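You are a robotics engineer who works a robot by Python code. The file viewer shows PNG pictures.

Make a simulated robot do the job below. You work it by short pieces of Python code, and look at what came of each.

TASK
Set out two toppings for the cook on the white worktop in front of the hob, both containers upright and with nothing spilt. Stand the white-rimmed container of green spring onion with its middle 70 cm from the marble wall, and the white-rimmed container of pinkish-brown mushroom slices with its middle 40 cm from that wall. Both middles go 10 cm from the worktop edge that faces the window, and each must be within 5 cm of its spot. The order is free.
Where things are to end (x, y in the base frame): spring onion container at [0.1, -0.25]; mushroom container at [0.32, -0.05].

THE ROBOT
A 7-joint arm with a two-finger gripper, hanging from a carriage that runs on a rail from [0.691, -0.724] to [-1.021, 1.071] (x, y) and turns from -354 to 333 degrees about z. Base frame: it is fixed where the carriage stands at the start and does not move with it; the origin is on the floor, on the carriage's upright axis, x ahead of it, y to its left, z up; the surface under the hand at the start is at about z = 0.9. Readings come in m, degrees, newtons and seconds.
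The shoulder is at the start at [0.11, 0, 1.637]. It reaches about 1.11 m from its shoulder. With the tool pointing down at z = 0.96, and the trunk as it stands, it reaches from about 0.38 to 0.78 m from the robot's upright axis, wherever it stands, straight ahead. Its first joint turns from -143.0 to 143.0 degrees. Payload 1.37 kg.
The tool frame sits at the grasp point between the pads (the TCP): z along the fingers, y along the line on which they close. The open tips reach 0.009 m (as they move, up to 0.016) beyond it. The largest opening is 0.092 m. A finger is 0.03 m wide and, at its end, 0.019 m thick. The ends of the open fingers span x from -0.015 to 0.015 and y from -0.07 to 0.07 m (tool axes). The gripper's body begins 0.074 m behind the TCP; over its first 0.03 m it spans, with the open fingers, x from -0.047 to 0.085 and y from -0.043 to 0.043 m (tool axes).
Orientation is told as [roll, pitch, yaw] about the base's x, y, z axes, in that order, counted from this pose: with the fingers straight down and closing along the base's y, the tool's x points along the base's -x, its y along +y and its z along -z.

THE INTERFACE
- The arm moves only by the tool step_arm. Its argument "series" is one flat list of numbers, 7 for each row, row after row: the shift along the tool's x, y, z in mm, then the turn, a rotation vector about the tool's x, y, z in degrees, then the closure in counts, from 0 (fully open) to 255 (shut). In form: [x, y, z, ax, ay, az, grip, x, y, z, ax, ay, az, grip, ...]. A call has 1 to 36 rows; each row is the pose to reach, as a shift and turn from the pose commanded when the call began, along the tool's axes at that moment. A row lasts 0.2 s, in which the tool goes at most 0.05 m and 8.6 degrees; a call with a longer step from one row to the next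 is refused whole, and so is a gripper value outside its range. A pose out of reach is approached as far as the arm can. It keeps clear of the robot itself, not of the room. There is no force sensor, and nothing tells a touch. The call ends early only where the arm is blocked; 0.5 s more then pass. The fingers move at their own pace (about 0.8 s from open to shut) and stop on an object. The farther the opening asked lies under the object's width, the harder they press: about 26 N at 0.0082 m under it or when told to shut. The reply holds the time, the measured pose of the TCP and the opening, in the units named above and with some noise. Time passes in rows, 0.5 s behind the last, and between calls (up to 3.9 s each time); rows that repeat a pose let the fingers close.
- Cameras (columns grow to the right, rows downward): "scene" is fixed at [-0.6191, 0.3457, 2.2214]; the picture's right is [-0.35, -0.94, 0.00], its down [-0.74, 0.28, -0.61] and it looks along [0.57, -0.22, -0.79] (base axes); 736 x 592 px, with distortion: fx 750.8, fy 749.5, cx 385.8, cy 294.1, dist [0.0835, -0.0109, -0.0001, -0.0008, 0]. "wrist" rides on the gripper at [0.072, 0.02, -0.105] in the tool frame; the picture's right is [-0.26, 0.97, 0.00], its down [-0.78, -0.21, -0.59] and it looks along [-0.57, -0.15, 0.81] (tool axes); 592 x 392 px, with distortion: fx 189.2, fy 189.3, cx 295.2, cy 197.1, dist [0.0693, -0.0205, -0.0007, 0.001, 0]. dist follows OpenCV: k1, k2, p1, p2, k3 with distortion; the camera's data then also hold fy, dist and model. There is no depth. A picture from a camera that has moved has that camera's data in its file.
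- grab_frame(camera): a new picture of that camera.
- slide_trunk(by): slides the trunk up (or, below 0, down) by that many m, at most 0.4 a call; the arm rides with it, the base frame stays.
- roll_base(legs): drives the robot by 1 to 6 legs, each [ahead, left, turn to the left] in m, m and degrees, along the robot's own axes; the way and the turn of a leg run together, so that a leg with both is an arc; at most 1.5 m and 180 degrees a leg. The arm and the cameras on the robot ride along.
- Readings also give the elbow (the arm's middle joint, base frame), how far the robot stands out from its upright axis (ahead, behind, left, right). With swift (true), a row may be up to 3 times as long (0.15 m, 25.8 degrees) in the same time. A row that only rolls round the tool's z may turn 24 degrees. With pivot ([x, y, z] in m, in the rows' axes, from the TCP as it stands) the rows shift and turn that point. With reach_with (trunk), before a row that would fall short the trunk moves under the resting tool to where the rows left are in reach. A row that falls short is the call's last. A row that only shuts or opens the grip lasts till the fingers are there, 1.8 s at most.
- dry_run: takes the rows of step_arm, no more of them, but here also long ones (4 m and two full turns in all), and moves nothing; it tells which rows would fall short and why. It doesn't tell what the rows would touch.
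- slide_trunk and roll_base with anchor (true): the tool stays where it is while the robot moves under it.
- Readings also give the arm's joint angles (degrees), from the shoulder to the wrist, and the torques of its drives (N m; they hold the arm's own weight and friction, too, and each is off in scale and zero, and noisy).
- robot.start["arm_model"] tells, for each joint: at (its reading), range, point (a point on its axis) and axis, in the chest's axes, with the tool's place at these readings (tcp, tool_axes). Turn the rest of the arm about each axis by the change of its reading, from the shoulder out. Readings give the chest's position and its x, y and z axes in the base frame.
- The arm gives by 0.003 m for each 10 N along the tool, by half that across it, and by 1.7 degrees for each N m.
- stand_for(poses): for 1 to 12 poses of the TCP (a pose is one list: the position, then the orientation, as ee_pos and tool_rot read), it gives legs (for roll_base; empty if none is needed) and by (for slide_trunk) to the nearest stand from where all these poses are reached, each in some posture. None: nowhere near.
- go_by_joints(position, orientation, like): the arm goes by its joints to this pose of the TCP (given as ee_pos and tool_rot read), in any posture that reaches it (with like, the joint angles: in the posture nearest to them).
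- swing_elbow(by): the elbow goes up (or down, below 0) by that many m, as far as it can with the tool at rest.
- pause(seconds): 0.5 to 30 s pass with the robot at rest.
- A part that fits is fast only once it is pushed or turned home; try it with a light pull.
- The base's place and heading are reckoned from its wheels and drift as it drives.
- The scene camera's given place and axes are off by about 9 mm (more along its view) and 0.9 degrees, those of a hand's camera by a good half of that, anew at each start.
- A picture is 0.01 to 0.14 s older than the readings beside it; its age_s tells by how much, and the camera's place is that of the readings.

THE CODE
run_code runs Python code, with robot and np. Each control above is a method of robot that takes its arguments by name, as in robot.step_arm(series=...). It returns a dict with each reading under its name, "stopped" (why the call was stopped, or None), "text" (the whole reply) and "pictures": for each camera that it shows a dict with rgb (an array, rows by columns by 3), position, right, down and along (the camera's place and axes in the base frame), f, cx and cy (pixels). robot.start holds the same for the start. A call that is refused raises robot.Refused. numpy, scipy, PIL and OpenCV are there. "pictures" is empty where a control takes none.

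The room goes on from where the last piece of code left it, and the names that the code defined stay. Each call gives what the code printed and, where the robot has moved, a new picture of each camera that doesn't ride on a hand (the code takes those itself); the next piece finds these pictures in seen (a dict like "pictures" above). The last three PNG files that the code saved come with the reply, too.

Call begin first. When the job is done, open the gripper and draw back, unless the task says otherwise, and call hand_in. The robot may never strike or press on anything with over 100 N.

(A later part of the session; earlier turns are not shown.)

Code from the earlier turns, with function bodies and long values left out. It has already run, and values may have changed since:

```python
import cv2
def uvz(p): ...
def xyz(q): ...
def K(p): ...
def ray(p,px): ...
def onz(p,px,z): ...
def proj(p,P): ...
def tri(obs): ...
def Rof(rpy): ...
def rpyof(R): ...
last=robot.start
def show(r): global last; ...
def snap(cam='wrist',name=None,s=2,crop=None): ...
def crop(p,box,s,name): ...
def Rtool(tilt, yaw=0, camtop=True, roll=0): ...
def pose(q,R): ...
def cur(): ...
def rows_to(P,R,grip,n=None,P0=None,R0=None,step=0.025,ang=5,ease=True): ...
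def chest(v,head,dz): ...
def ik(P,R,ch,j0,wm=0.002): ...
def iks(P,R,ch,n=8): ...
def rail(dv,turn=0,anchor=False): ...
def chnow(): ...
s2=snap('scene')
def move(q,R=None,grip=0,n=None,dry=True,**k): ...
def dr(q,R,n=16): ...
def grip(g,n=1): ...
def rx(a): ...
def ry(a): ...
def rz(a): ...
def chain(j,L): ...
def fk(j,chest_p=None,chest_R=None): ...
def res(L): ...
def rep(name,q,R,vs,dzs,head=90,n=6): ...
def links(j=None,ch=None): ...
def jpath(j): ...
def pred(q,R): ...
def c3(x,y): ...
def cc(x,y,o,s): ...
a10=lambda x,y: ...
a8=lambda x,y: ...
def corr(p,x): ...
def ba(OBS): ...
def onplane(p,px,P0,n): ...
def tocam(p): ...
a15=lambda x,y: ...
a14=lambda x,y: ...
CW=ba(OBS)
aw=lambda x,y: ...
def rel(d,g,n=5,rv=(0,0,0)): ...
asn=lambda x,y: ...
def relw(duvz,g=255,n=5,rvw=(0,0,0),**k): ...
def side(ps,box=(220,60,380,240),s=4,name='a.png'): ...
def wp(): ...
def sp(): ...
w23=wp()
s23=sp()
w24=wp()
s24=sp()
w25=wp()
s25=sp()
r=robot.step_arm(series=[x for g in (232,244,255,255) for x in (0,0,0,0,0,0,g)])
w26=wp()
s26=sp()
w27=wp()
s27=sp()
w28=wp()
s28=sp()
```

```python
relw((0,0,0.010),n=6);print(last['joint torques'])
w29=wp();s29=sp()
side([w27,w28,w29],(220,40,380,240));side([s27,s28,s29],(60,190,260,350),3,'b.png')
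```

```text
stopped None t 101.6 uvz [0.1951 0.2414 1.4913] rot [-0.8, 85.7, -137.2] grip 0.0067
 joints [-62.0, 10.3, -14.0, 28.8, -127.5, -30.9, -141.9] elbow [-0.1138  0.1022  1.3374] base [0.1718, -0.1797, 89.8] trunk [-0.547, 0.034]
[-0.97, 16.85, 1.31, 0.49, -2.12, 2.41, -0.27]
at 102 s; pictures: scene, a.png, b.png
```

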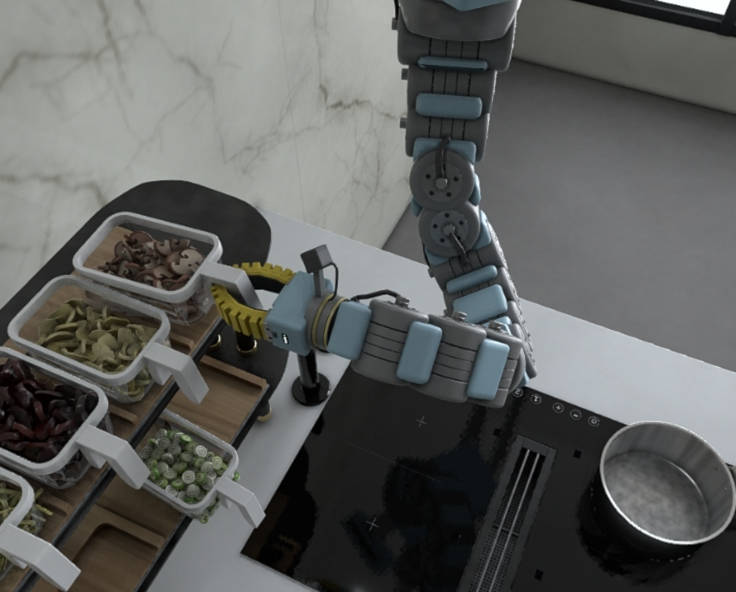

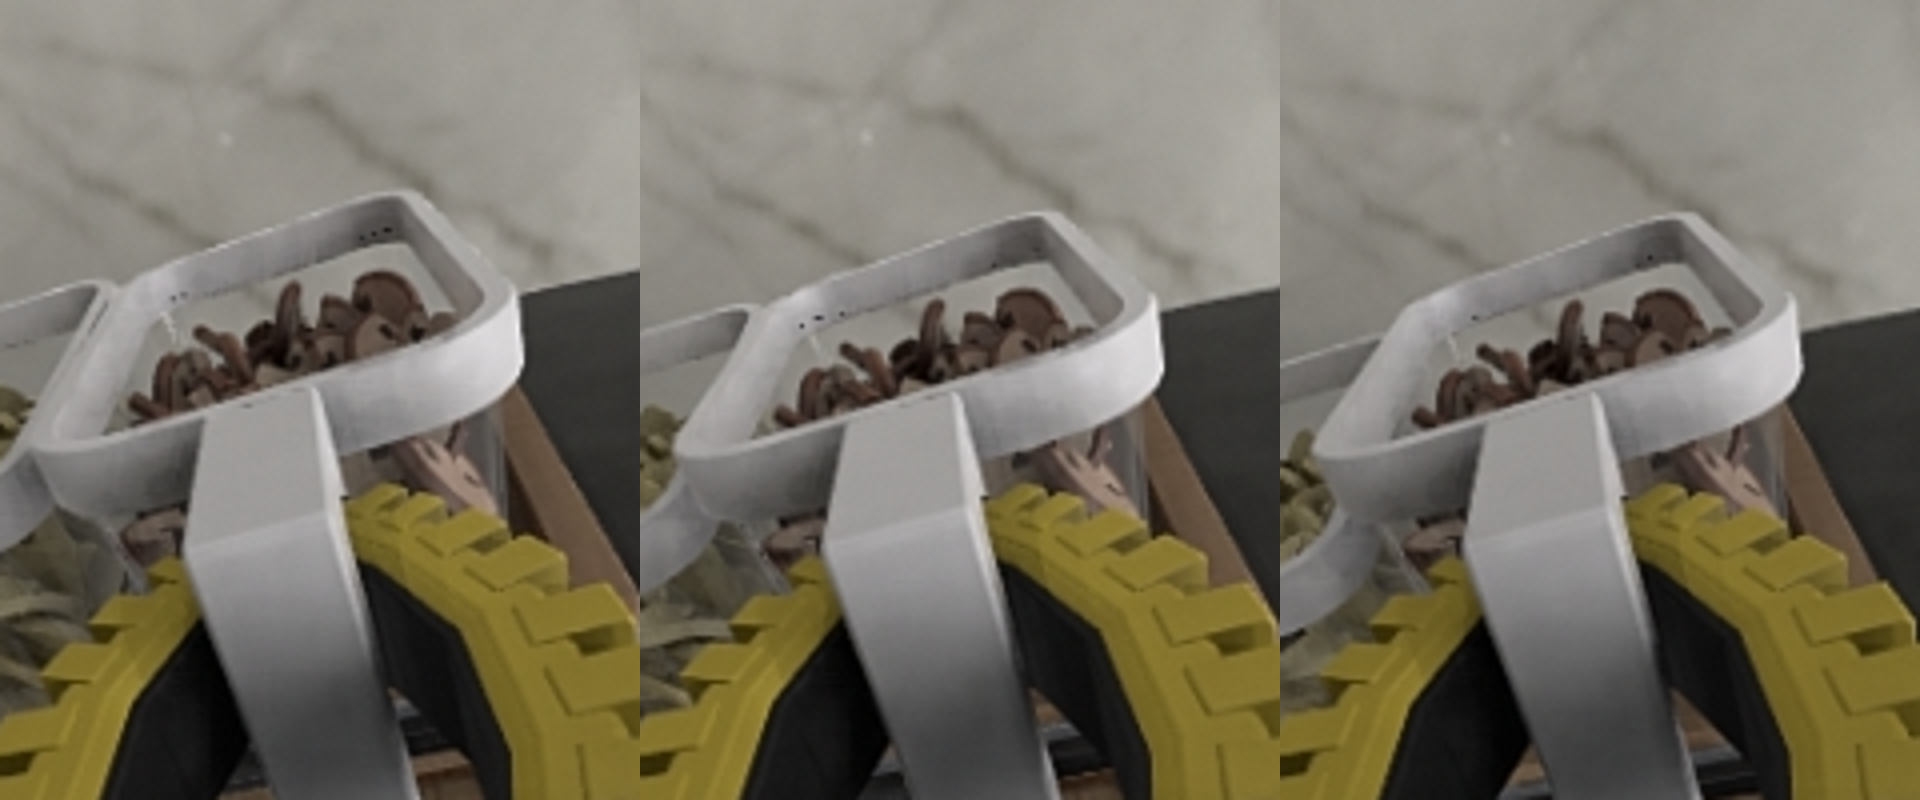

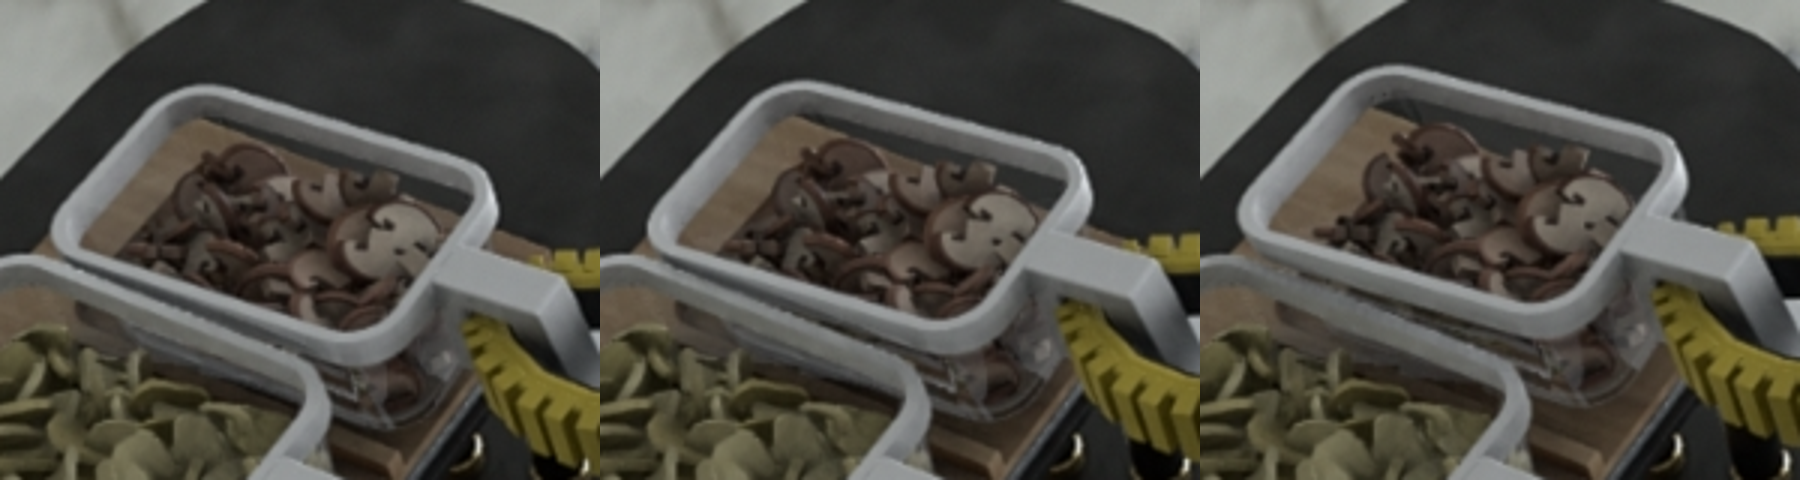

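```python
relw((0,-0.003,0.025),n=8,rvw=(0,-3,0))
w30=wp()
relw((-0.10,-0.015,0.0),n=16)
w31=wp();s31=sp()
side([w29,w30,w31],(220,40,380,240));print(links())
```

```text
stopped None t 103.7 uvz [0.193  0.2368 1.5172] rot [2.7, 88.8, -133.6] grip 0.0067
 joints [-61.8, 10.7, -15.0, 29.0, -131.1, -29.6, -143.2] elbow [-0.1184  0.1039  1.3479] base [0.1718, -0.1797, 89.8] trunk [-0.547, 0.034]
stopped None t 107.1 uvz [0.0951 0.2217 1.5171] rot [1.2, 88.7, -134.9] grip 0.0067
 joints [-73.5, 11.8, -13.1, 26.6, -137.1, -34.2, -141.0] elbow [-0.1725  0.0762  1.3474] base [0.1718, -0.1797, 89.8] trunk [-0.547, 0.034]
[[0.08, -0.17, 1.63], [0.06, -0.13, 1.5], [0.0, -0.07, 1.39], [-0.09, -0.02, 1.31], [-0.17, 0.08, 1.34], [-0.2, 0.16, 1.44], [-0.17, 0.2, 1.49], [-0.12, 0.22, 1.52], [0.1, 0.22, 1.51]]
at 107 s; pictures: scene, a.png
```

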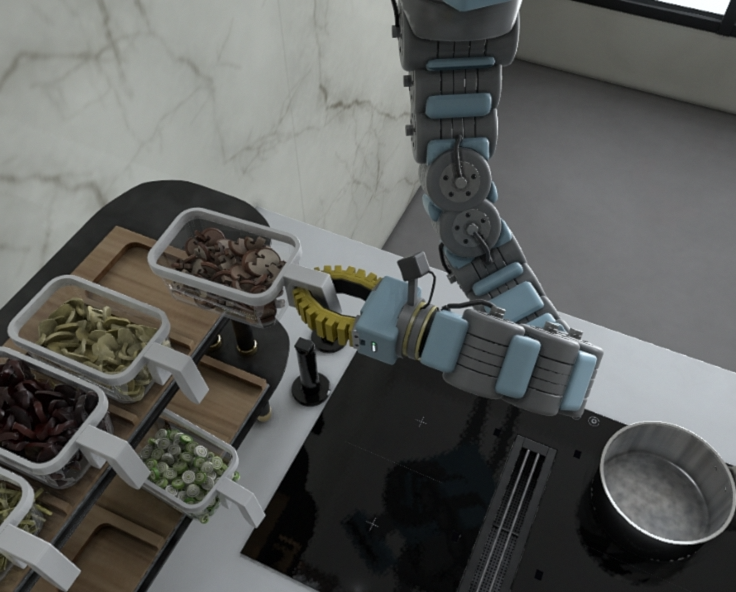

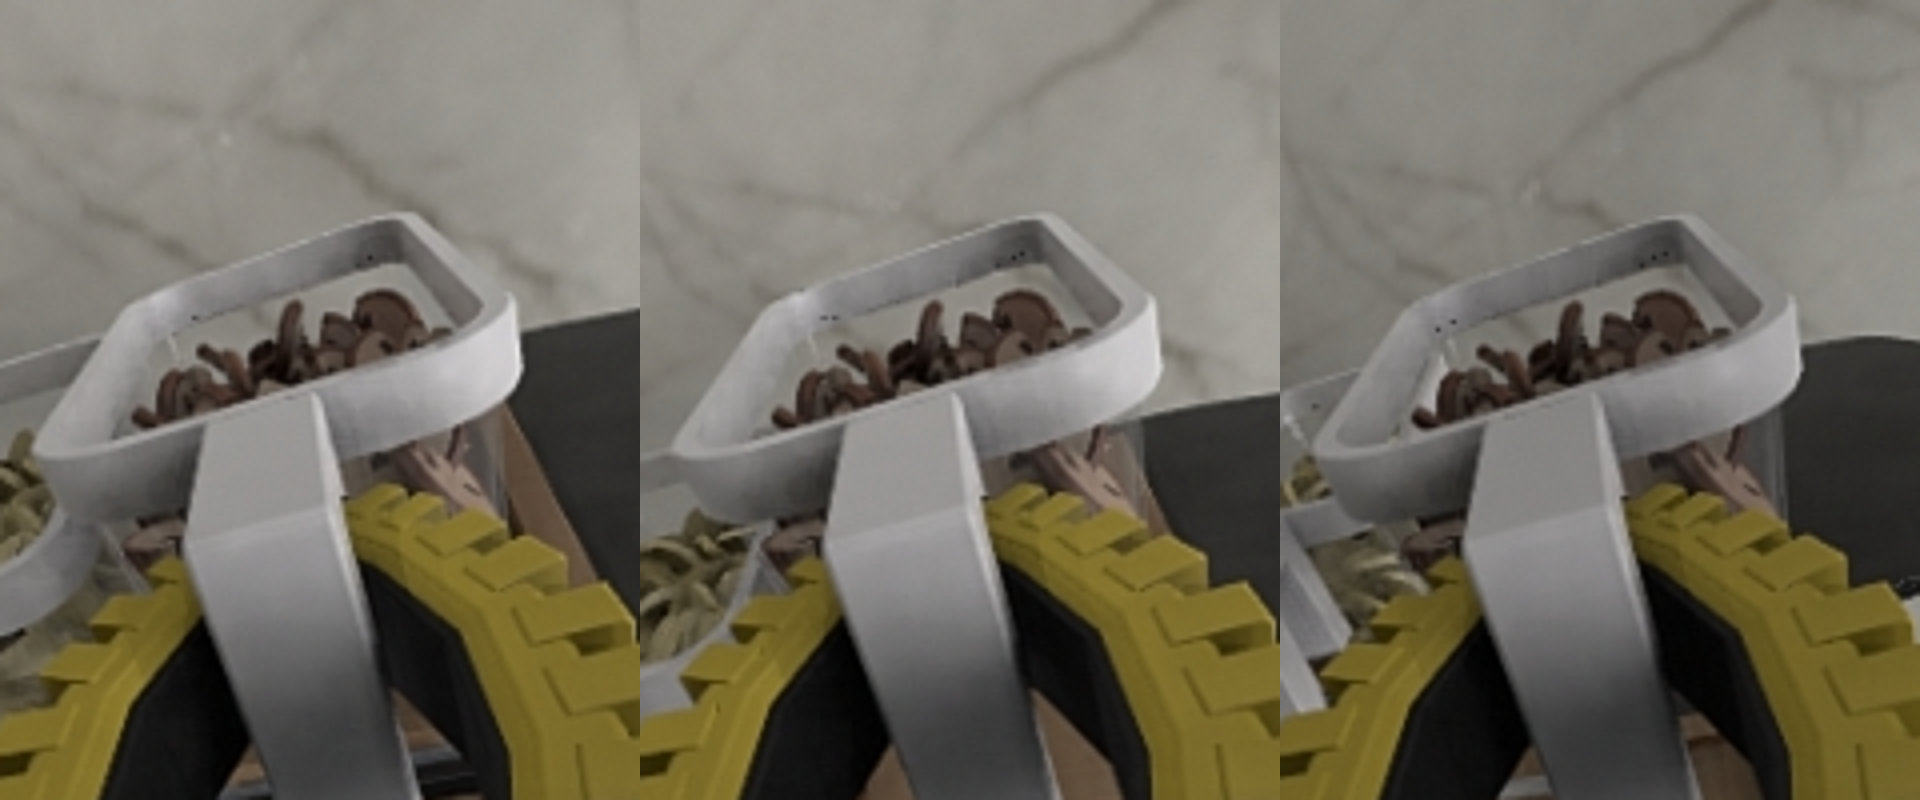

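```python
print('window wall',uvz(onz(s2,(620,85),0)),uvz(onz(s2,(735,117),0)),'wall',uvz(onz(s2,(420,190),0)))
def plan(seq,j=None):
    if j is None: j=np.array(last['joint angles'])
    for v,head,dz,q,R in seq:
        ch=chest(v,head,dz);j,e=ik(xyz(q),R,ch,j)
        print(v,head,dz,q,np.round(j),round(e,3),links(j,ch)[2:8])
for vc in (-0.9,-0.97):
  for dz in (0.0,-0.1):
    plan([(-0.7,90,0.08,(0.095,-0.23,1.517),Rtool(89)),(-0.7,90,0.08,(0.11,-0.18,1.3),Rtool(89,yaw=20)),(vc,90,dz,(0.134,-0.332,1.15),Rtool(89,yaw=50)),(vc,90,dz,(0.134,-0.332,0.945),Rtool(86,yaw=50)),(vc,90,dz,(0.09,-0.39,0.96),Rtool(86,yaw=50))]);print()
```

```text
window wall [ 0.0775 -2.4665  0.    ] [-0.4423 -2.4491  0.    ] wall [ 0.6414 -1.4314  0.    ]
-0.7 90 0.08 (0.095, -0.23, 1.517) [ -71.   12.  -16.   26. -142.  -34. -139.] 0.0 [[0.01, -0.52, 1.39], [-0.1, -0.48, 1.32], [-0.18, -0.38, 1.35], [-0.2, -0.3, 1.45], [-0.18, -0.25, 1.49], [-0.12, -0.23, 1.52]]
-0.7 90 0.08 (0.11, -0.18, 1.3) [ -67.    3.  -17.   26. -123.  -29. -110.] 0.0 [[0.05, -0.6, 1.36], [-0.04, -0.58, 1.26], [-0.12, -0.48, 1.23], [-0.15, -0.36, 1.27], [-0.14, -0.3, 1.29], [-0.09, -0.25, 1.3]]
-0.9 90 0.0 (0.134, -0.332, 1.15) [ -62.   -3.  -10.   29.  -96.  -17. -112.] 0.0 [[0.07, -0.85, 1.28], [0.03, -0.85, 1.15], [-0.02, -0.75, 1.1], [-0.04, -0.62, 1.13], [-0.03, -0.56, 1.15], [-0.0, -0.5, 1.15]]
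-0.9 90 0.0 (0.134, -0.332, 0.945) [-69.  -0.  -0.  17. -96. -22. -68.] 0.0 [[0.08, -0.83, 1.28], [0.07, -0.81, 1.14], [0.03, -0.73, 1.04], [-0.02, -0.62, 0.99], [-0.03, -0.56, 0.97], [-0.0, -0.5, 0.96]]
-0.9 90 0.0 (0.09, -0.39, 0.96) [ -72.   -3.   -6.   20. -104.  -23.  -72.] 0.0 [[0.08, -0.85, 1.28], [0.06, -0.86, 1.14], [0.0, -0.79, 1.05], [-0.06, -0.68, 1.01], [-0.07, -0.62, 0.99], [-0.05, -0.55, 0.97]]

-0.7 90 0.08 (0.095, -0.23, 1.517) [ -71.   12.  -16.   26. -142.  -34. -139.] 0.0 [[0.01, -0.52, 1.39], [-0.1, -0.48, 1.32], [-0.18, -0.38, 1.35], [-0.2, -0.3, 1.45], [-0.18, -0.25, 1.49], [-0.12, -0.23, 1.52]]
-0.7 90 0.08 (0.11, -0.18, 1.3) [ -67.    3.  -17.   26. -123.  -29. -110.] 0.0 [[0.05, -0.6, 1.36], [-0.04, -0.58, 1.26], [-0.12, -0.48, 1.23], [-0.15, -0.36, 1.27], [-0.14, -0.3, 1.29], [-0.09, -0.25, 1.3]]
-0.9 90 -0.1 (0.134, -0.332, 1.15) [ -67.   -2.  -10.   34.  -85.  -19. -136.] 0.0 [[0.07, -0.84, 1.18], [0.02, -0.83, 1.06], [-0.04, -0.72, 1.03], [-0.05, -0.61, 1.11], [-0.03, -0.56, 1.14], [-0.0, -0.5, 1.15]]
-0.9 90 -0.1 (0.134, -0.332, 0.945) [-63.  -3.  -4.  24. -94. -20. -92.] 0.0 [[0.08, -0.85, 1.18], [0.06, -0.85, 1.04], [0.01, -0.75, 0.97], [-0.03, -0.63, 0.97], [-0.03, -0.56, 0.96], [-0.0, -0.5, 0.96]]
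-0.9 90 -0.1 (0.09, -0.39, 0.96) [ -72.   -4.  -10.   26. -105.  -21.  -93.] 0.0 [[0.09, -0.87, 1.18], [0.05, -0.89, 1.05], [-0.02, -0.8, 0.98], [-0.07, -0.68, 0.98], [-0.07, -0.62, 0.98], [-0.05, -0.55, 0.97]]

-0.7 90 0.08 (0.095, -0.23, 1.517) [ -71.   12.  -16.   26. -142.  -34. -139.] 0.0 [[0.01, -0.52, 1.39], [-0.1, -0.48, 1.32], [-0.18, -0.38, 1.35], [-0.2, -0.3, 1.45], [-0.18, -0.25, 1.49], [-0.12, -0.23, 1.52]]
-0.7 90 0.08 (0.11, -0.18, 1.3) [ -67.    3.  -17.   26. -123.  -29. -110.] 0.0 [[0.05, -0.6, 1.36], [-0.04, -0.58, 1.26], [-0.12, -0.48, 1.23], [-0.15, -0.36, 1.27], [-0.14, -0.3, 1.29], [-0.09, -0.25, 1.3]]
-0.97 90 0.0 (0.134, -0.332, 1.15) [ -59.    1.   -6.   26.  -89.  -18. -110.] 0.0 [[0.07, -0.89, 1.28], [0.03, -0.86, 1.15], [-0.01, -0.75, 1.1], [-0.04, -0.62, 1.13], [-0.03, -0.56, 1.15], [-0.0, -0.5, 1.15]]
-0.97 90 0.0 (0.134, -0.332, 0.945) [-71.   3.   3.  14. -92. -21. -64.] 0.0 [[0.06, -0.86, 1.28], [0.06, -0.82, 1.15], [0.02, -0.73, 1.05], [-0.03, -0.62, 1.0], [-0.03, -0.56, 0.98], [-0.0, -0.5, 0.96]]
-0.97 90 0.0 (0.09, -0.39, 0.96) [-70.   1.  -3.  17. -99. -23. -71.] 0.0 [[0.07, -0.89, 1.28], [0.05, -0.87, 1.14], [-0.0, -0.79, 1.05], [-0.06, -0.68, 1.01], [-0.07, -0.62, 0.99], [-0.05, -0.55, 0.97]]

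-0.7 90 0.08 (0.095, -0.23, 1.517) [ -71.   12.  -16.   26. -142.  -34. -139.] 0.0 [[0.01, -0.52, 1.39], [-0.1, -0.48, 1.32], [-0.18, -0.38, 1.35], [-0.2, -0.3, 1.45], [-0.18, -0.25, 1.49], [-0.12, -0.23, 1.52]]
-0.7 90 0.08 (0.11, -0.18, 1.3) [ -67.    3.  -17.   26. -123.  -29. -110.] 0.0 [[0.05, -0.6, 1.36], [-0.04, -0.58, 1.26], [-0.12, -0.48, 1.23], [-0.15, -0.36, 1.27], [-0.14, -0.3, 1.29], [-0.09, -0.25, 1.3]]
-0.97 90 -0.1 (0.134, -0.332, 1.15) [ -62.    2.   -6.   30.  -78.  -20. -133.] 0.0 [[0.06, -0.87, 1.18], [0.02, -0.84, 1.05], [-0.02, -0.72, 1.04], [-0.04, -0.62, 1.11], [-0.03, -0.56, 1.14], [-0.0, -0.5, 1.15]]
-0.97 90 -0.1 (0.134, -0.332, 0.945) [-62.   1.  -1.  21. -89. -20. -90.] 0.0 [[0.07, -0.88, 1.18], [0.05, -0.85, 1.04], [0.01, -0.75, 0.97], [-0.03, -0.63, 0.97], [-0.03, -0.56, 0.96], [-0.0, -0.5, 0.96]]
-0.97 90 -0.1 (0.09, -0.39, 0.96) [-67.  -1.  -7.  24. -98. -21. -94.] 0.0 [[0.07, -0.9, 1.18], [0.04, -0.9, 1.05], [-0.02, -0.8, 0.97], [-0.07, -0.68, 0.98], [-0.07, -0.62, 0.98], [-0.05, -0.55, 0.97]]
at 107 s; pictures: none, as the robot has not moved
```

```python
rail(-0.45)
w32=snap(s=2);side([w31,w32],(220,40,380,240))
```

```text
stopped None t 109.9 uvz [ 0.0942 -0.2286  1.5187] rot [2.4, 88.8, -133.6] grip 0.0067
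 joints [-73.5, 11.8, -13.1, 26.6, -137.1, -34.2, -141.0] elbow [-0.1758 -0.371   1.3455] base [0.4769, -0.5061, 89.8] trunk [-0.547, 0.034]
at 110 s; pictures: scene, w.png, a.png
```

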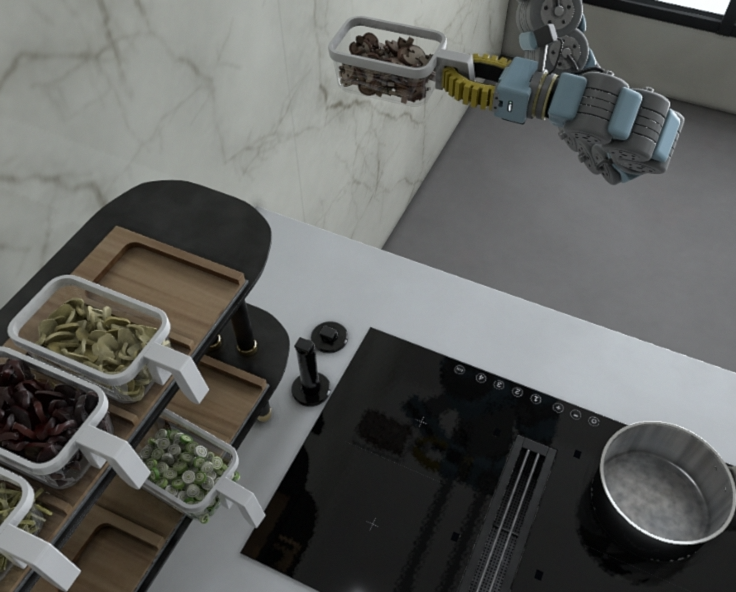

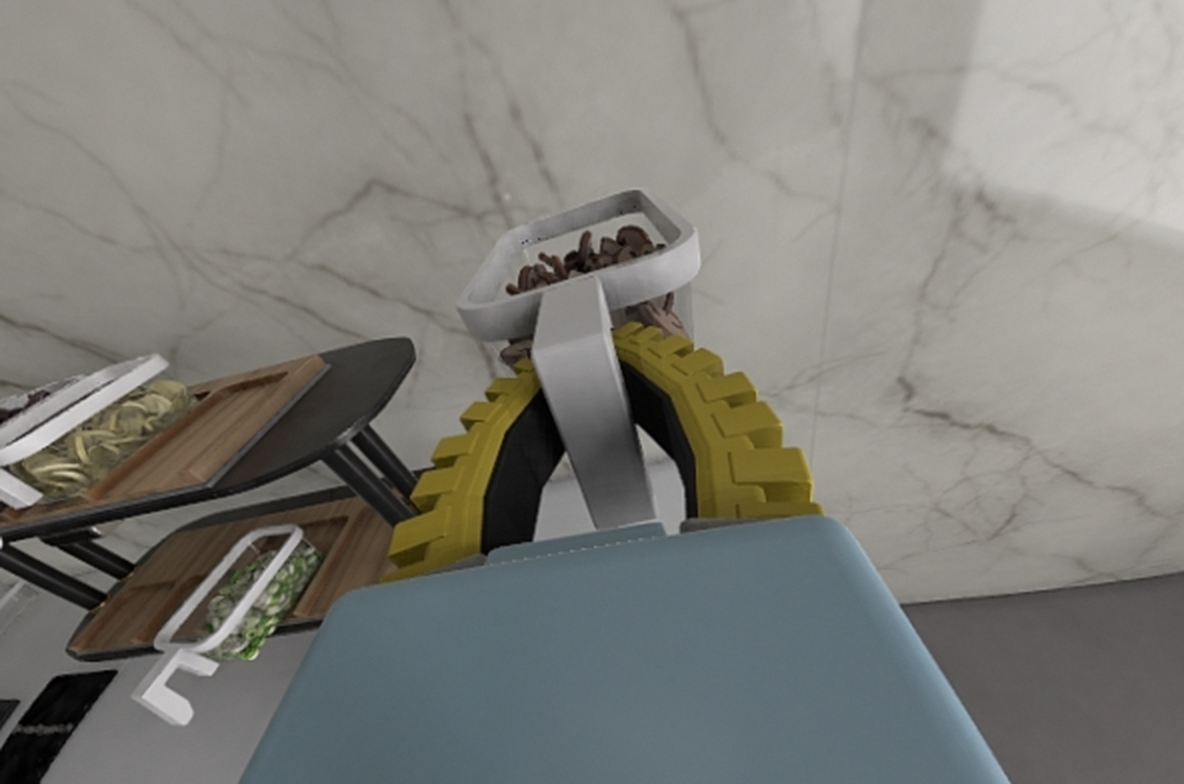

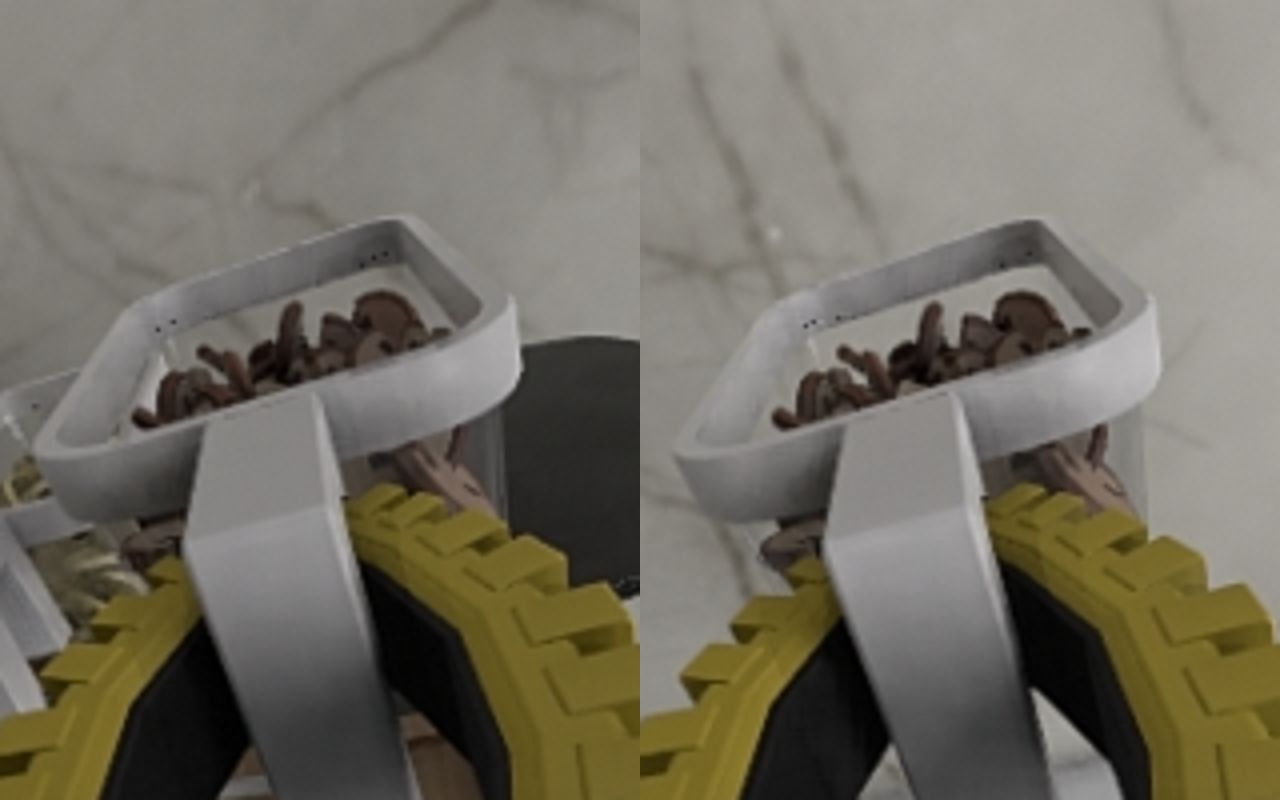

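```python
r=move((0.11,-0.18,1.27),Rtool(89,yaw=20),grip=255,n=24);print(links())
if r:
    rail(-0.19)
    show(robot.slide_trunk(by=-0.08))
    r=move((0.134,-0.332,1.08),Rtool(89,yaw=50),grip=255,n=20);print(links())
w33=snap(s=3);s33=snap('scene',crop=(300,150,620,400),s=4)
```

```text
stopped None t 115.8 uvz [ 0.11   -0.1794  1.2691] rot [8.1, 88.7, -108.2] grip 0.0067
 joints [-69.8, 2.8, -12.7, 24.9, -115.7, -30.6, -107.1] elbow [-0.1013 -0.482   1.2129] base [0.4773, -0.5065, 89.8] trunk [-0.547, 0.034]
[[0.08, -0.62, 1.63], [0.07, -0.61, 1.49], [0.05, -0.6, 1.36], [-0.02, -0.58, 1.24], [-0.1, -0.49, 1.21], [-0.14, -0.37, 1.24], [-0.13, -0.31, 1.26], [-0.09, -0.26, 1.27], [0.11, -0.18, 1.26]]
stopped None t 117.5 uvz [ 0.1102 -0.373   1.2687] rot [6.4, 88.9, -109.9] grip 0.0067
 joints [-69.9, 2.8, -12.7, 24.9, -115.7, -30.7, -106.9] elbow [-0.1009 -0.6791  1.2087] base [0.6157, -0.6469, 89.9] trunk [-0.547, 0.034]
stopped None t 119.1 uvz [ 0.11   -0.373   1.1891] rot [6.3, 88.9, -109.9] grip 0.0067
 joints [-69.3, 2.8, -13.0, 24.7, -116.2, -30.5, -106.3] elbow [-0.1028 -0.6793  1.1321] base [0.6161, -0.6474, 89.9] trunk [-0.467, 0.114]
stopped None t 123.6 uvz [ 0.1335 -0.3328  1.0797] rot [-7.1, 88.8, -93.5] grip 0.0067
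 joints [-59.3, -3.3, -8.3, 25.4, -103.7, -17.4, -92.7] elbow [-0.008  -0.7523  1.0812] base [0.6161, -0.6474, 89.9] trunk [-0.467, 0.114]
[[0.08, -0.81, 1.55], [0.08, -0.83, 1.42], [0.08, -0.85, 1.28], [0.04, -0.86, 1.15], [-0.01, -0.76, 1.08], [-0.03, -0.63, 1.08], [-0.03, -0.56, 1.08], [-0.0, -0.5, 1.08], [0.14, -0.34, 1.07]]
at 124 s; pictures: scene, w.png, s.png
```

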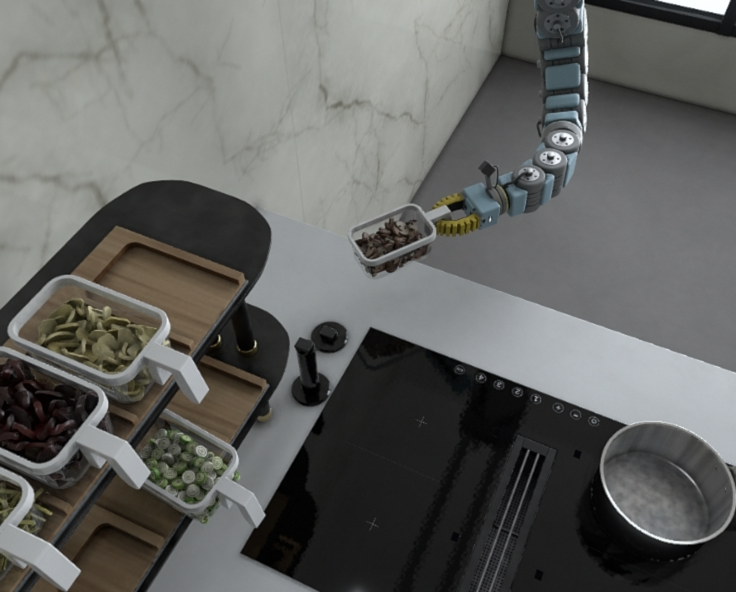

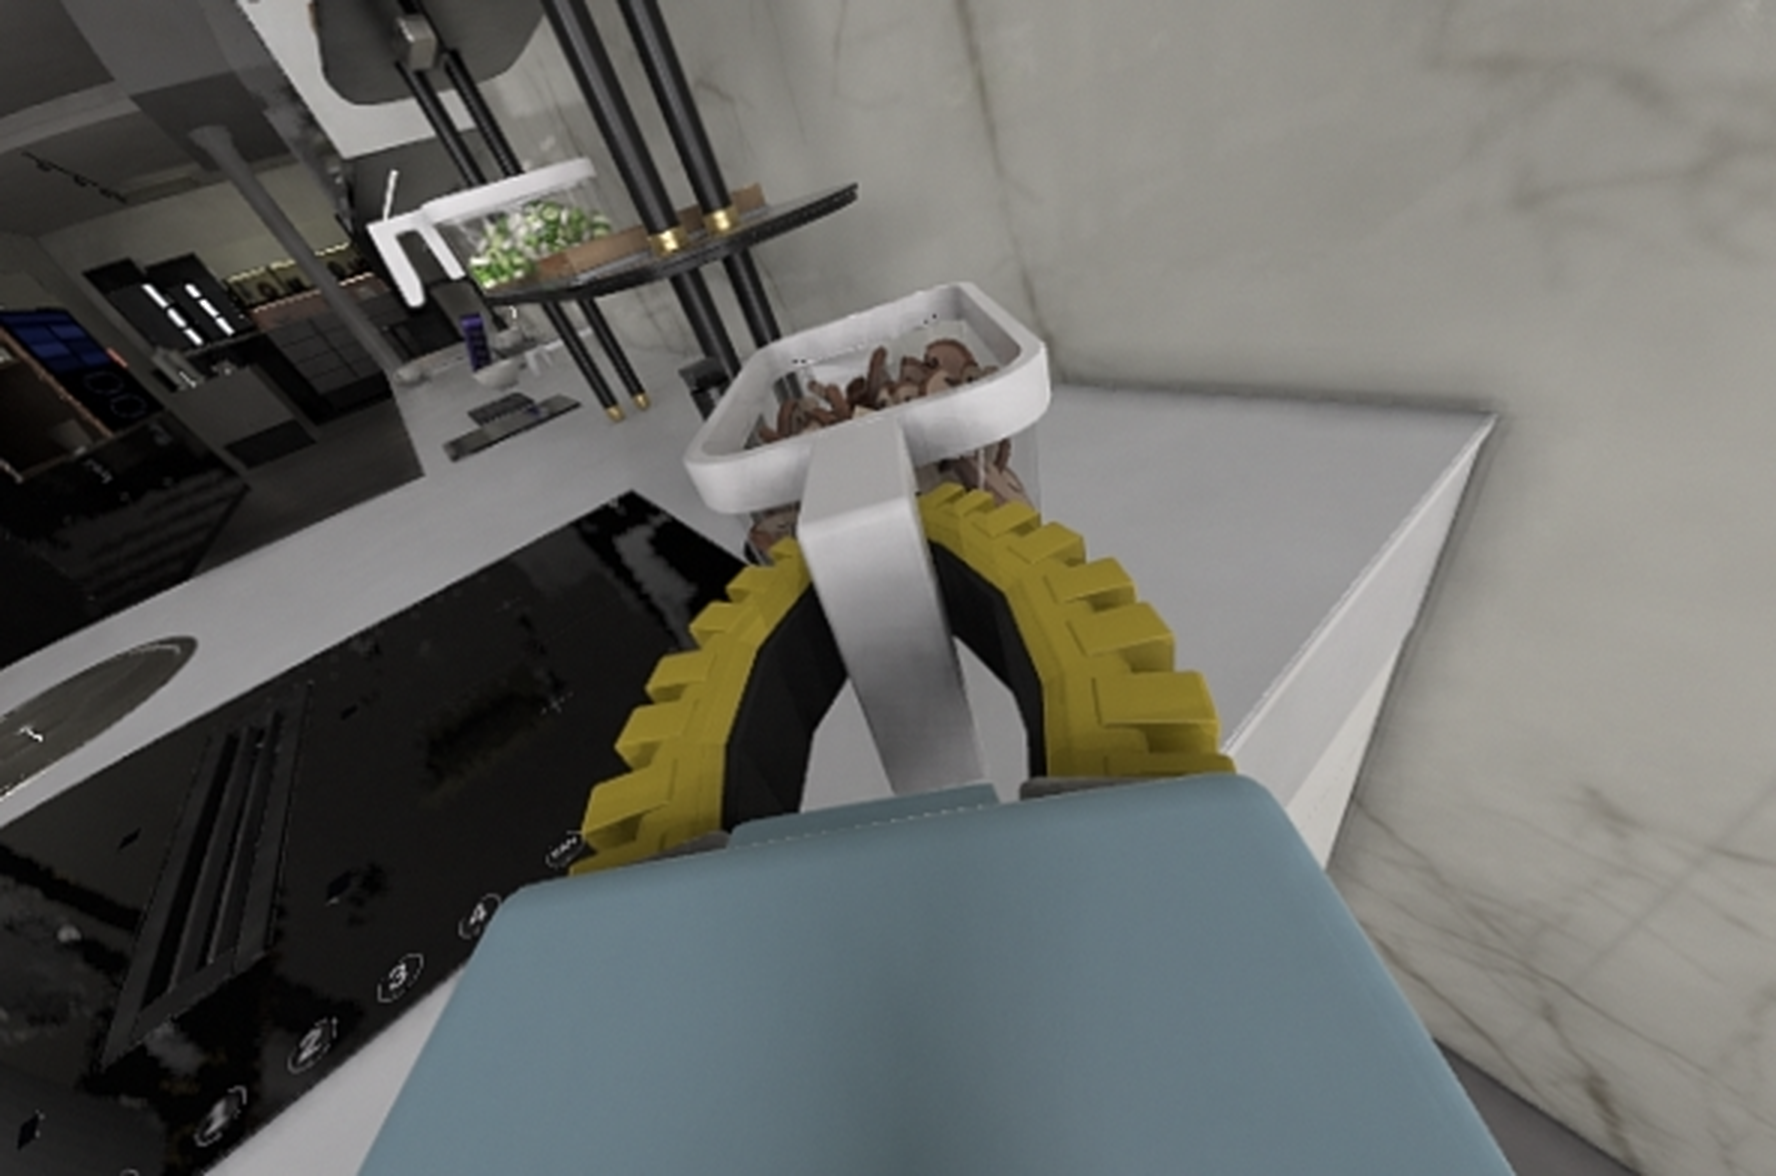

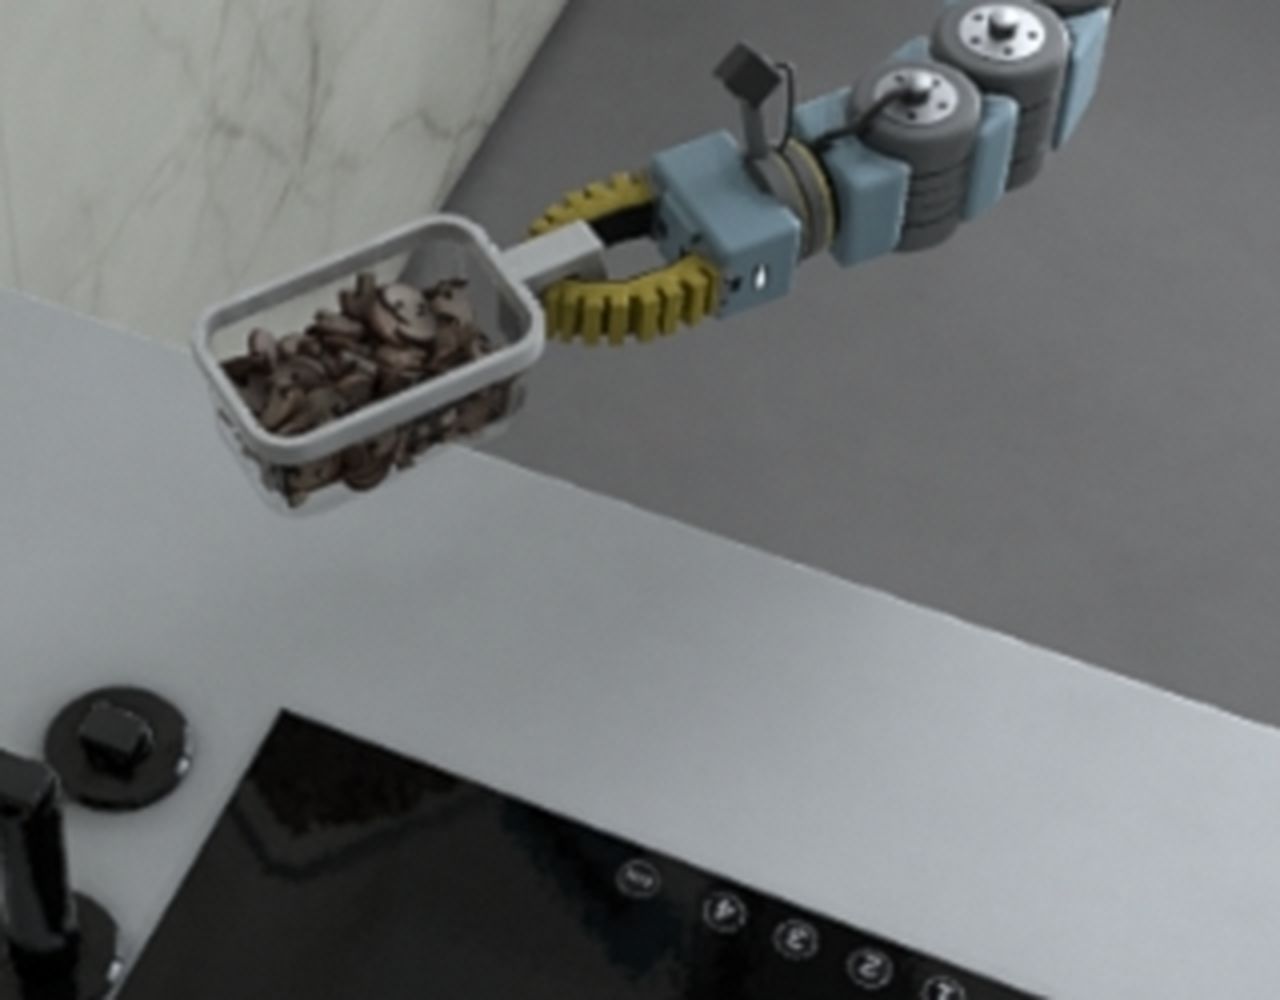

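```python
CH=CW*0.6
for cw in (np.zeros(6),CH,CW):
    c=corr(w33,cw);print([uvz(onz(c,c3(*a),0.9))[:2] for a in [(1497,413),(1228,748),(1060,382),(632,490)]])
r=move((0.134,-0.332,0.985),Rtool(89,yaw=50),grip=255,n=14);print(links())
w34=snap(s=3);s34=snap('scene',crop=(300,150,620,400),s=4)
```

```text
[array([ 0.6112, -0.3544]), array([ 0.2633, -0.3553]), array([ 0.6179, -0.002 ]), array([0.2077, 0.374 ])]
[array([ 0.5961, -0.3583]), array([ 0.255 , -0.3593]), array([ 0.5997, -0.013 ]), array([0.1974, 0.3593])]
[array([ 0.5862, -0.3609]), array([ 0.2495, -0.362 ]), array([ 0.5878, -0.0202]), array([0.1905, 0.3498])]
stopped None t 126.7 uvz [ 0.1331 -0.3315  0.985 ] rot [2.9, 89.0, -83.5] grip 0.0067
 joints [-63.9, -1.5, -3.0, 19.3, -104.3, -20.9, -71.3] elbow [ 0.0198 -0.7398  1.0503] base [0.6161, -0.6474, 89.9] trunk [-0.467, 0.114]
[[0.08, -0.81, 1.55], [0.08, -0.82, 1.42], [0.08, -0.83, 1.28], [0.06, -0.83, 1.14], [0.02, -0.74, 1.05], [-0.03, -0.63, 1.01], [-0.03, -0.56, 0.99], [-0.0, -0.5, 0.98], [0.14, -0.33, 0.98]]
at 127 s; pictures: scene, w.png, s.png
```

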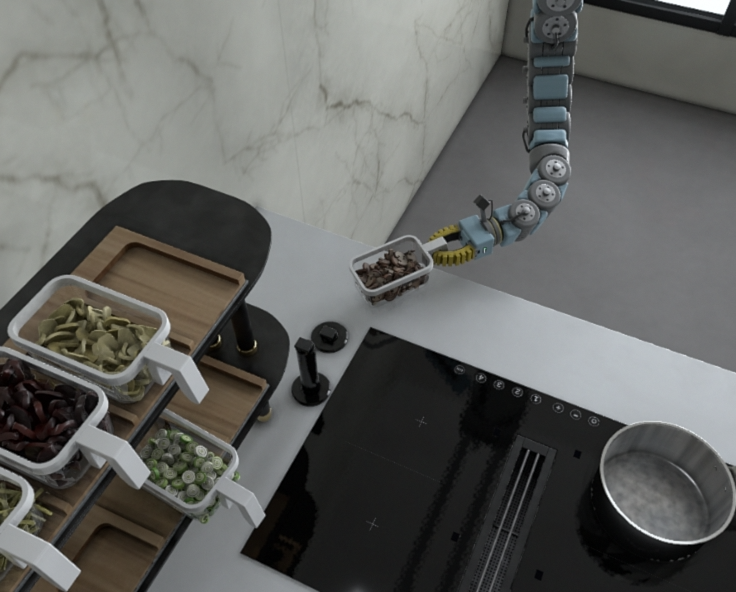

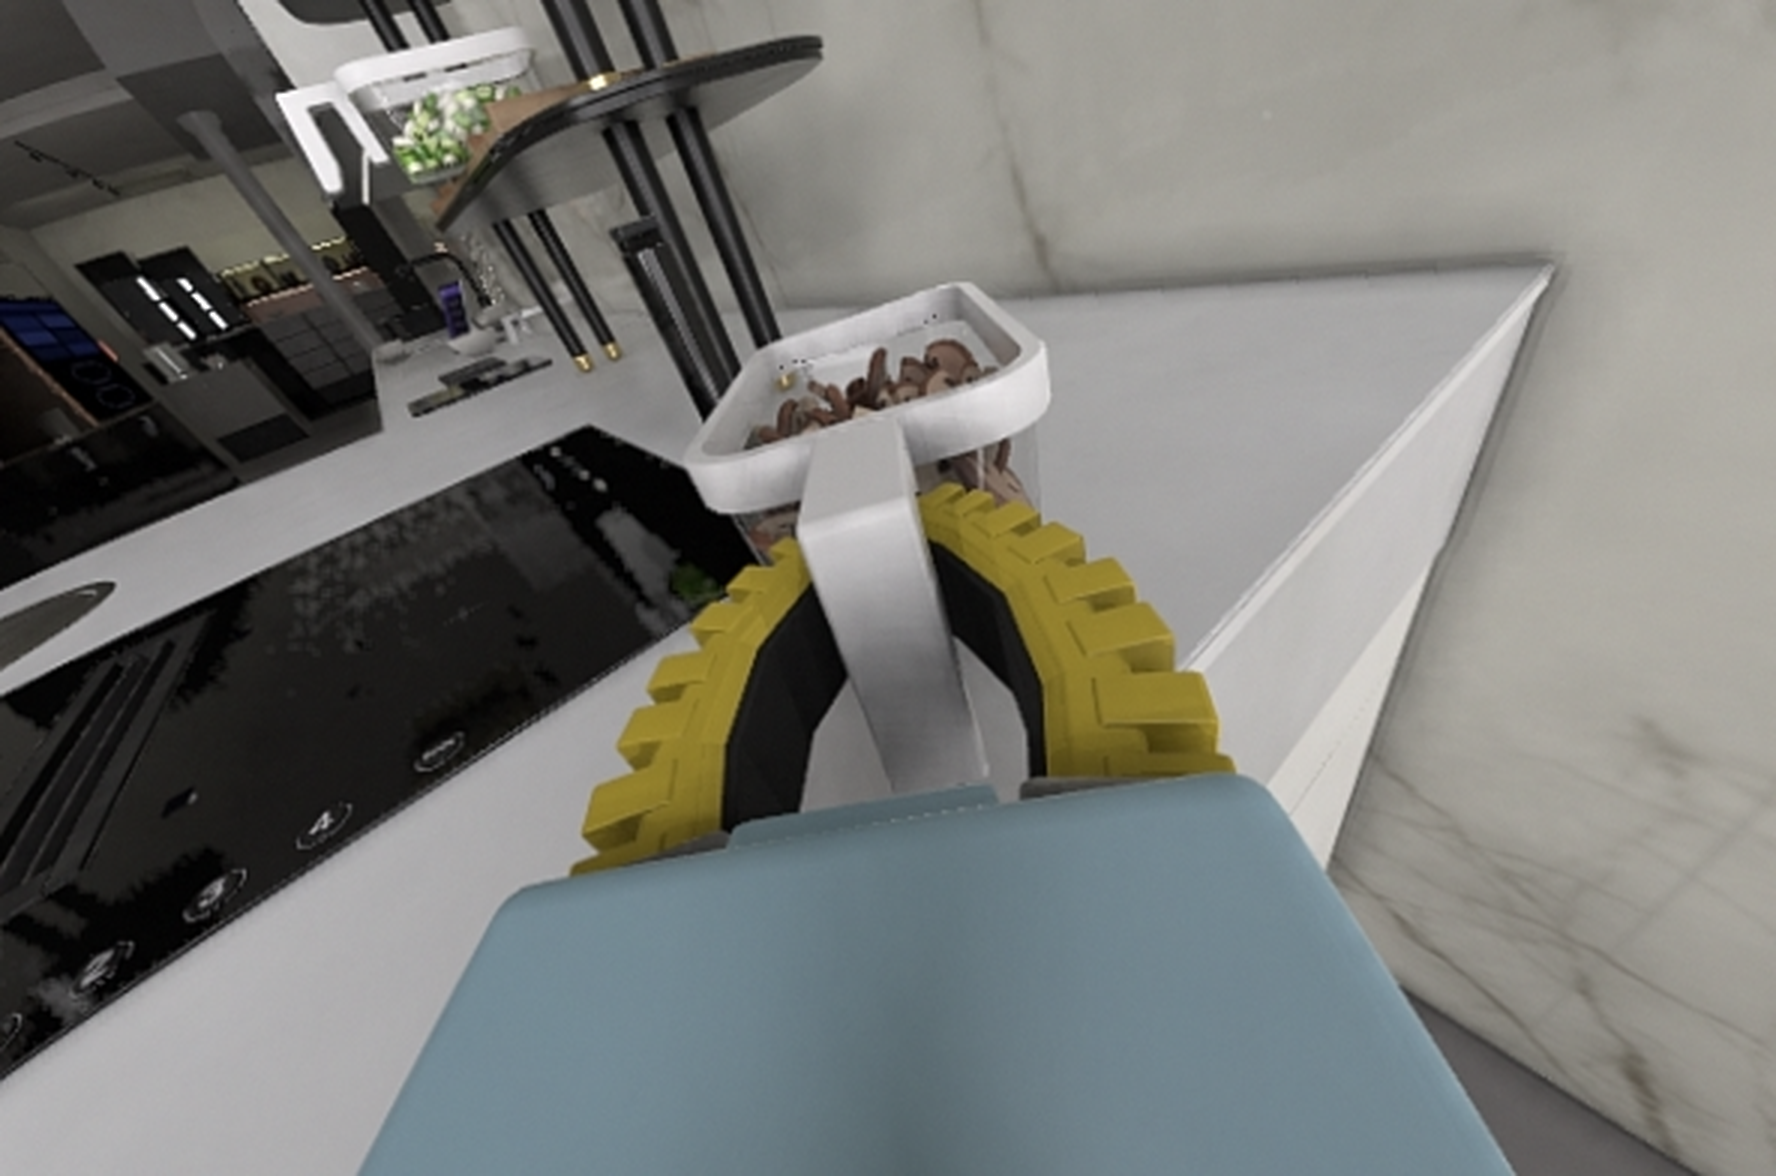

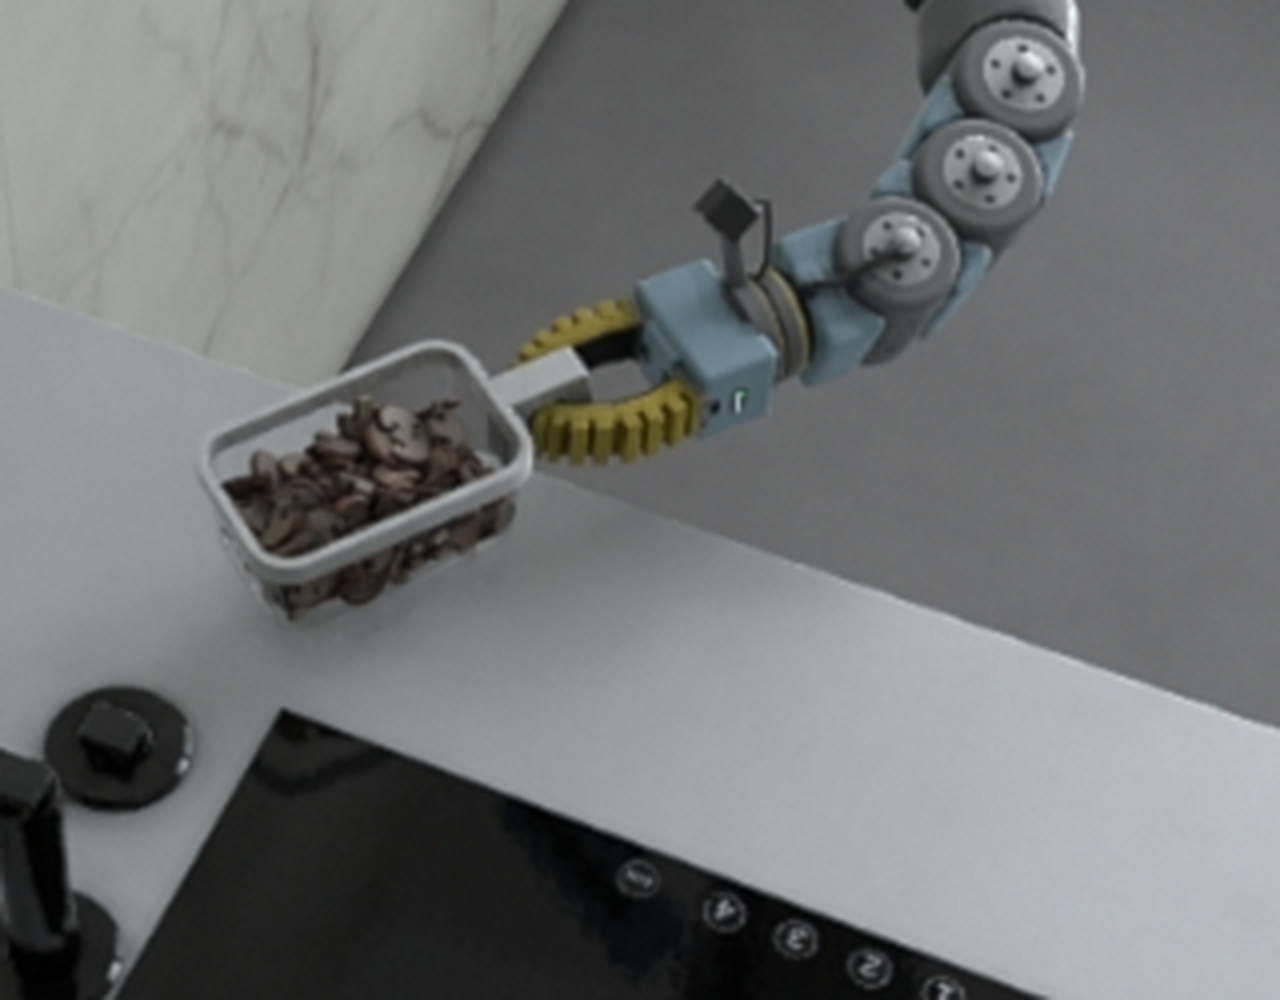

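```python
for a,b in [((480,917),(322,825)),((399,977),(214,895)),((1497,413),(1555,264))]:
    print([uvz(tri([(corr(w33,cw),c3(*a)),(corr(w34,cw),c3(*b))])[0]) for cw in (np.zeros(6),CH)])
def shift(pa,pb,box):
    g=lambda p:cv2.resize(cv2.cvtColor(p['rgb'],cv2.COLOR_RGB2GRAY),None,fx=4,fy=4,interpolation=cv2.INTER_CUBIC)
    A,B=g(pa),g(pb);x0,y0,x1,y1=[4*k for k in box];m=60
    res=cv2.matchTemplate(B[y0-m:y1+m,x0-m:x1+m],A[y0:y1,x0:x1],cv2.TM_CCOEFF_NORMED)
    _,v,_,l=cv2.minMaxLoc(res);return (l[0]-m)/4,(l[1]-m)/4,round(v,2)
r=move((0.137,-0.327,0.964),Rtool(89,yaw=50),grip=255,n=8);wref=wp();print(last['joint torques'])
ws=[wref]
for k in range(4):
    relw((0,0,-0.004),n=3);w=wp();ws.append(w)
    sh=shift(wref,w,(285,100,330,128));print('   far',sh,'handle',shift(wref,w,(262,140,306,180)),last['joint torques'])
    if abs(sh[1])>=1.5: break
side([ws[0],ws[-1]],(200,60,400,280));s35=snap('scene',crop=(320,190,540,350),s=6)
```

```text
[array([-0.0478, -0.128 ,  0.8993]), array([-0.0551, -0.132 ,  0.8989])]
[array([-0.0887, -0.1221,  0.8952]), array([-0.0962, -0.1261,  0.8949])]
[array([ 0.6071, -0.3551,  0.902 ]), array([ 0.5991, -0.3579,  0.8985])]
stopped None t 128.7 uvz [ 0.138  -0.3277  0.9644] rot [2.9, 89.0, -83.5] grip 0.0067
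 joints [-64.8, -0.7, -1.9, 17.5, -104.2, -21.4, -66.1] elbow [ 0.0227 -0.7272  1.0467] base [0.6161, -0.6474, 89.9] trunk [-0.467, 0.114]
[-1.86, 14.39, 2.78, 8.67, -2.63, -1.11, -0.26]
stopped None t 129.8 uvz [ 0.1382 -0.3275  0.9603] rot [4.4, 89.1, -82.0] grip 0.0067
 joints [-64.9, -0.6, -1.8, 17.3, -104.2, -21.4, -65.5] elbow [ 0.025  -0.7263  1.0449] base [0.6161, -0.6474, 89.9] trunk [-0.467, 0.114]
   far (0.0, 0.0, 1.0) handle (0.0, 0.0, 1.0) [-1.66, 13.09, 2.04, 7.98, -2.53, -0.94, -0.23]
stopped None t 130.9 uvz [ 0.1395 -0.3259  0.956 ] rot [5.3, 89.0, -81.1] grip 0.0067
 joints [-65.2, -0.4, -1.6, 16.9, -104.2, -21.6, -64.2] elbow [ 0.0242 -0.726   1.0427] base [0.6161, -0.6474, 89.9] trunk [-0.467, 0.114]
   far (0.0, 0.0, 1.0) handle (0.0, 0.0, 1.0) [-1.49, 13.34, 2.37, 9.19, -2.51, -1.08, -0.17]
stopped None t 131.8 uvz [ 0.1375 -0.3256  0.9534] rot [5.5, 89.0, -80.8] grip 0.0067
 joints [-65.4, -0.3, -1.5, 16.6, -104.3, -21.7, -63.4] elbow [ 0.0254 -0.7249  1.0426] base [0.6161, -0.6473, 89.9] trunk [-0.467, 0.114]
   far (0.0, 0.0, 1.0) handle (0.0, 0.0, 1.0) [-0.43, 12.87, 3.09, 8.34, -2.45, -1.17, -0.32]
stopped None t 132.6 uvz [ 0.1402 -0.3253  0.9469] rot [-16.9, 89.7, -103.2] grip 0.0067
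 joints [-66.1, -0.1, -1.2, 16.0, -104.6, -22.1, -61.2] elbow [ 0.0248 -0.7216  1.0426] base [0.6161, -0.6474, 89.9] trunk [-0.467, 0.114]
   far (-0.25, -0.75, 0.99) handle (0.0, -0.25, 0.99) [-1.43, 10.32, 2.05, 6.45, -1.8, -0.32, -0.34]
at 133 s; pictures: scene, a.png, s.png
```

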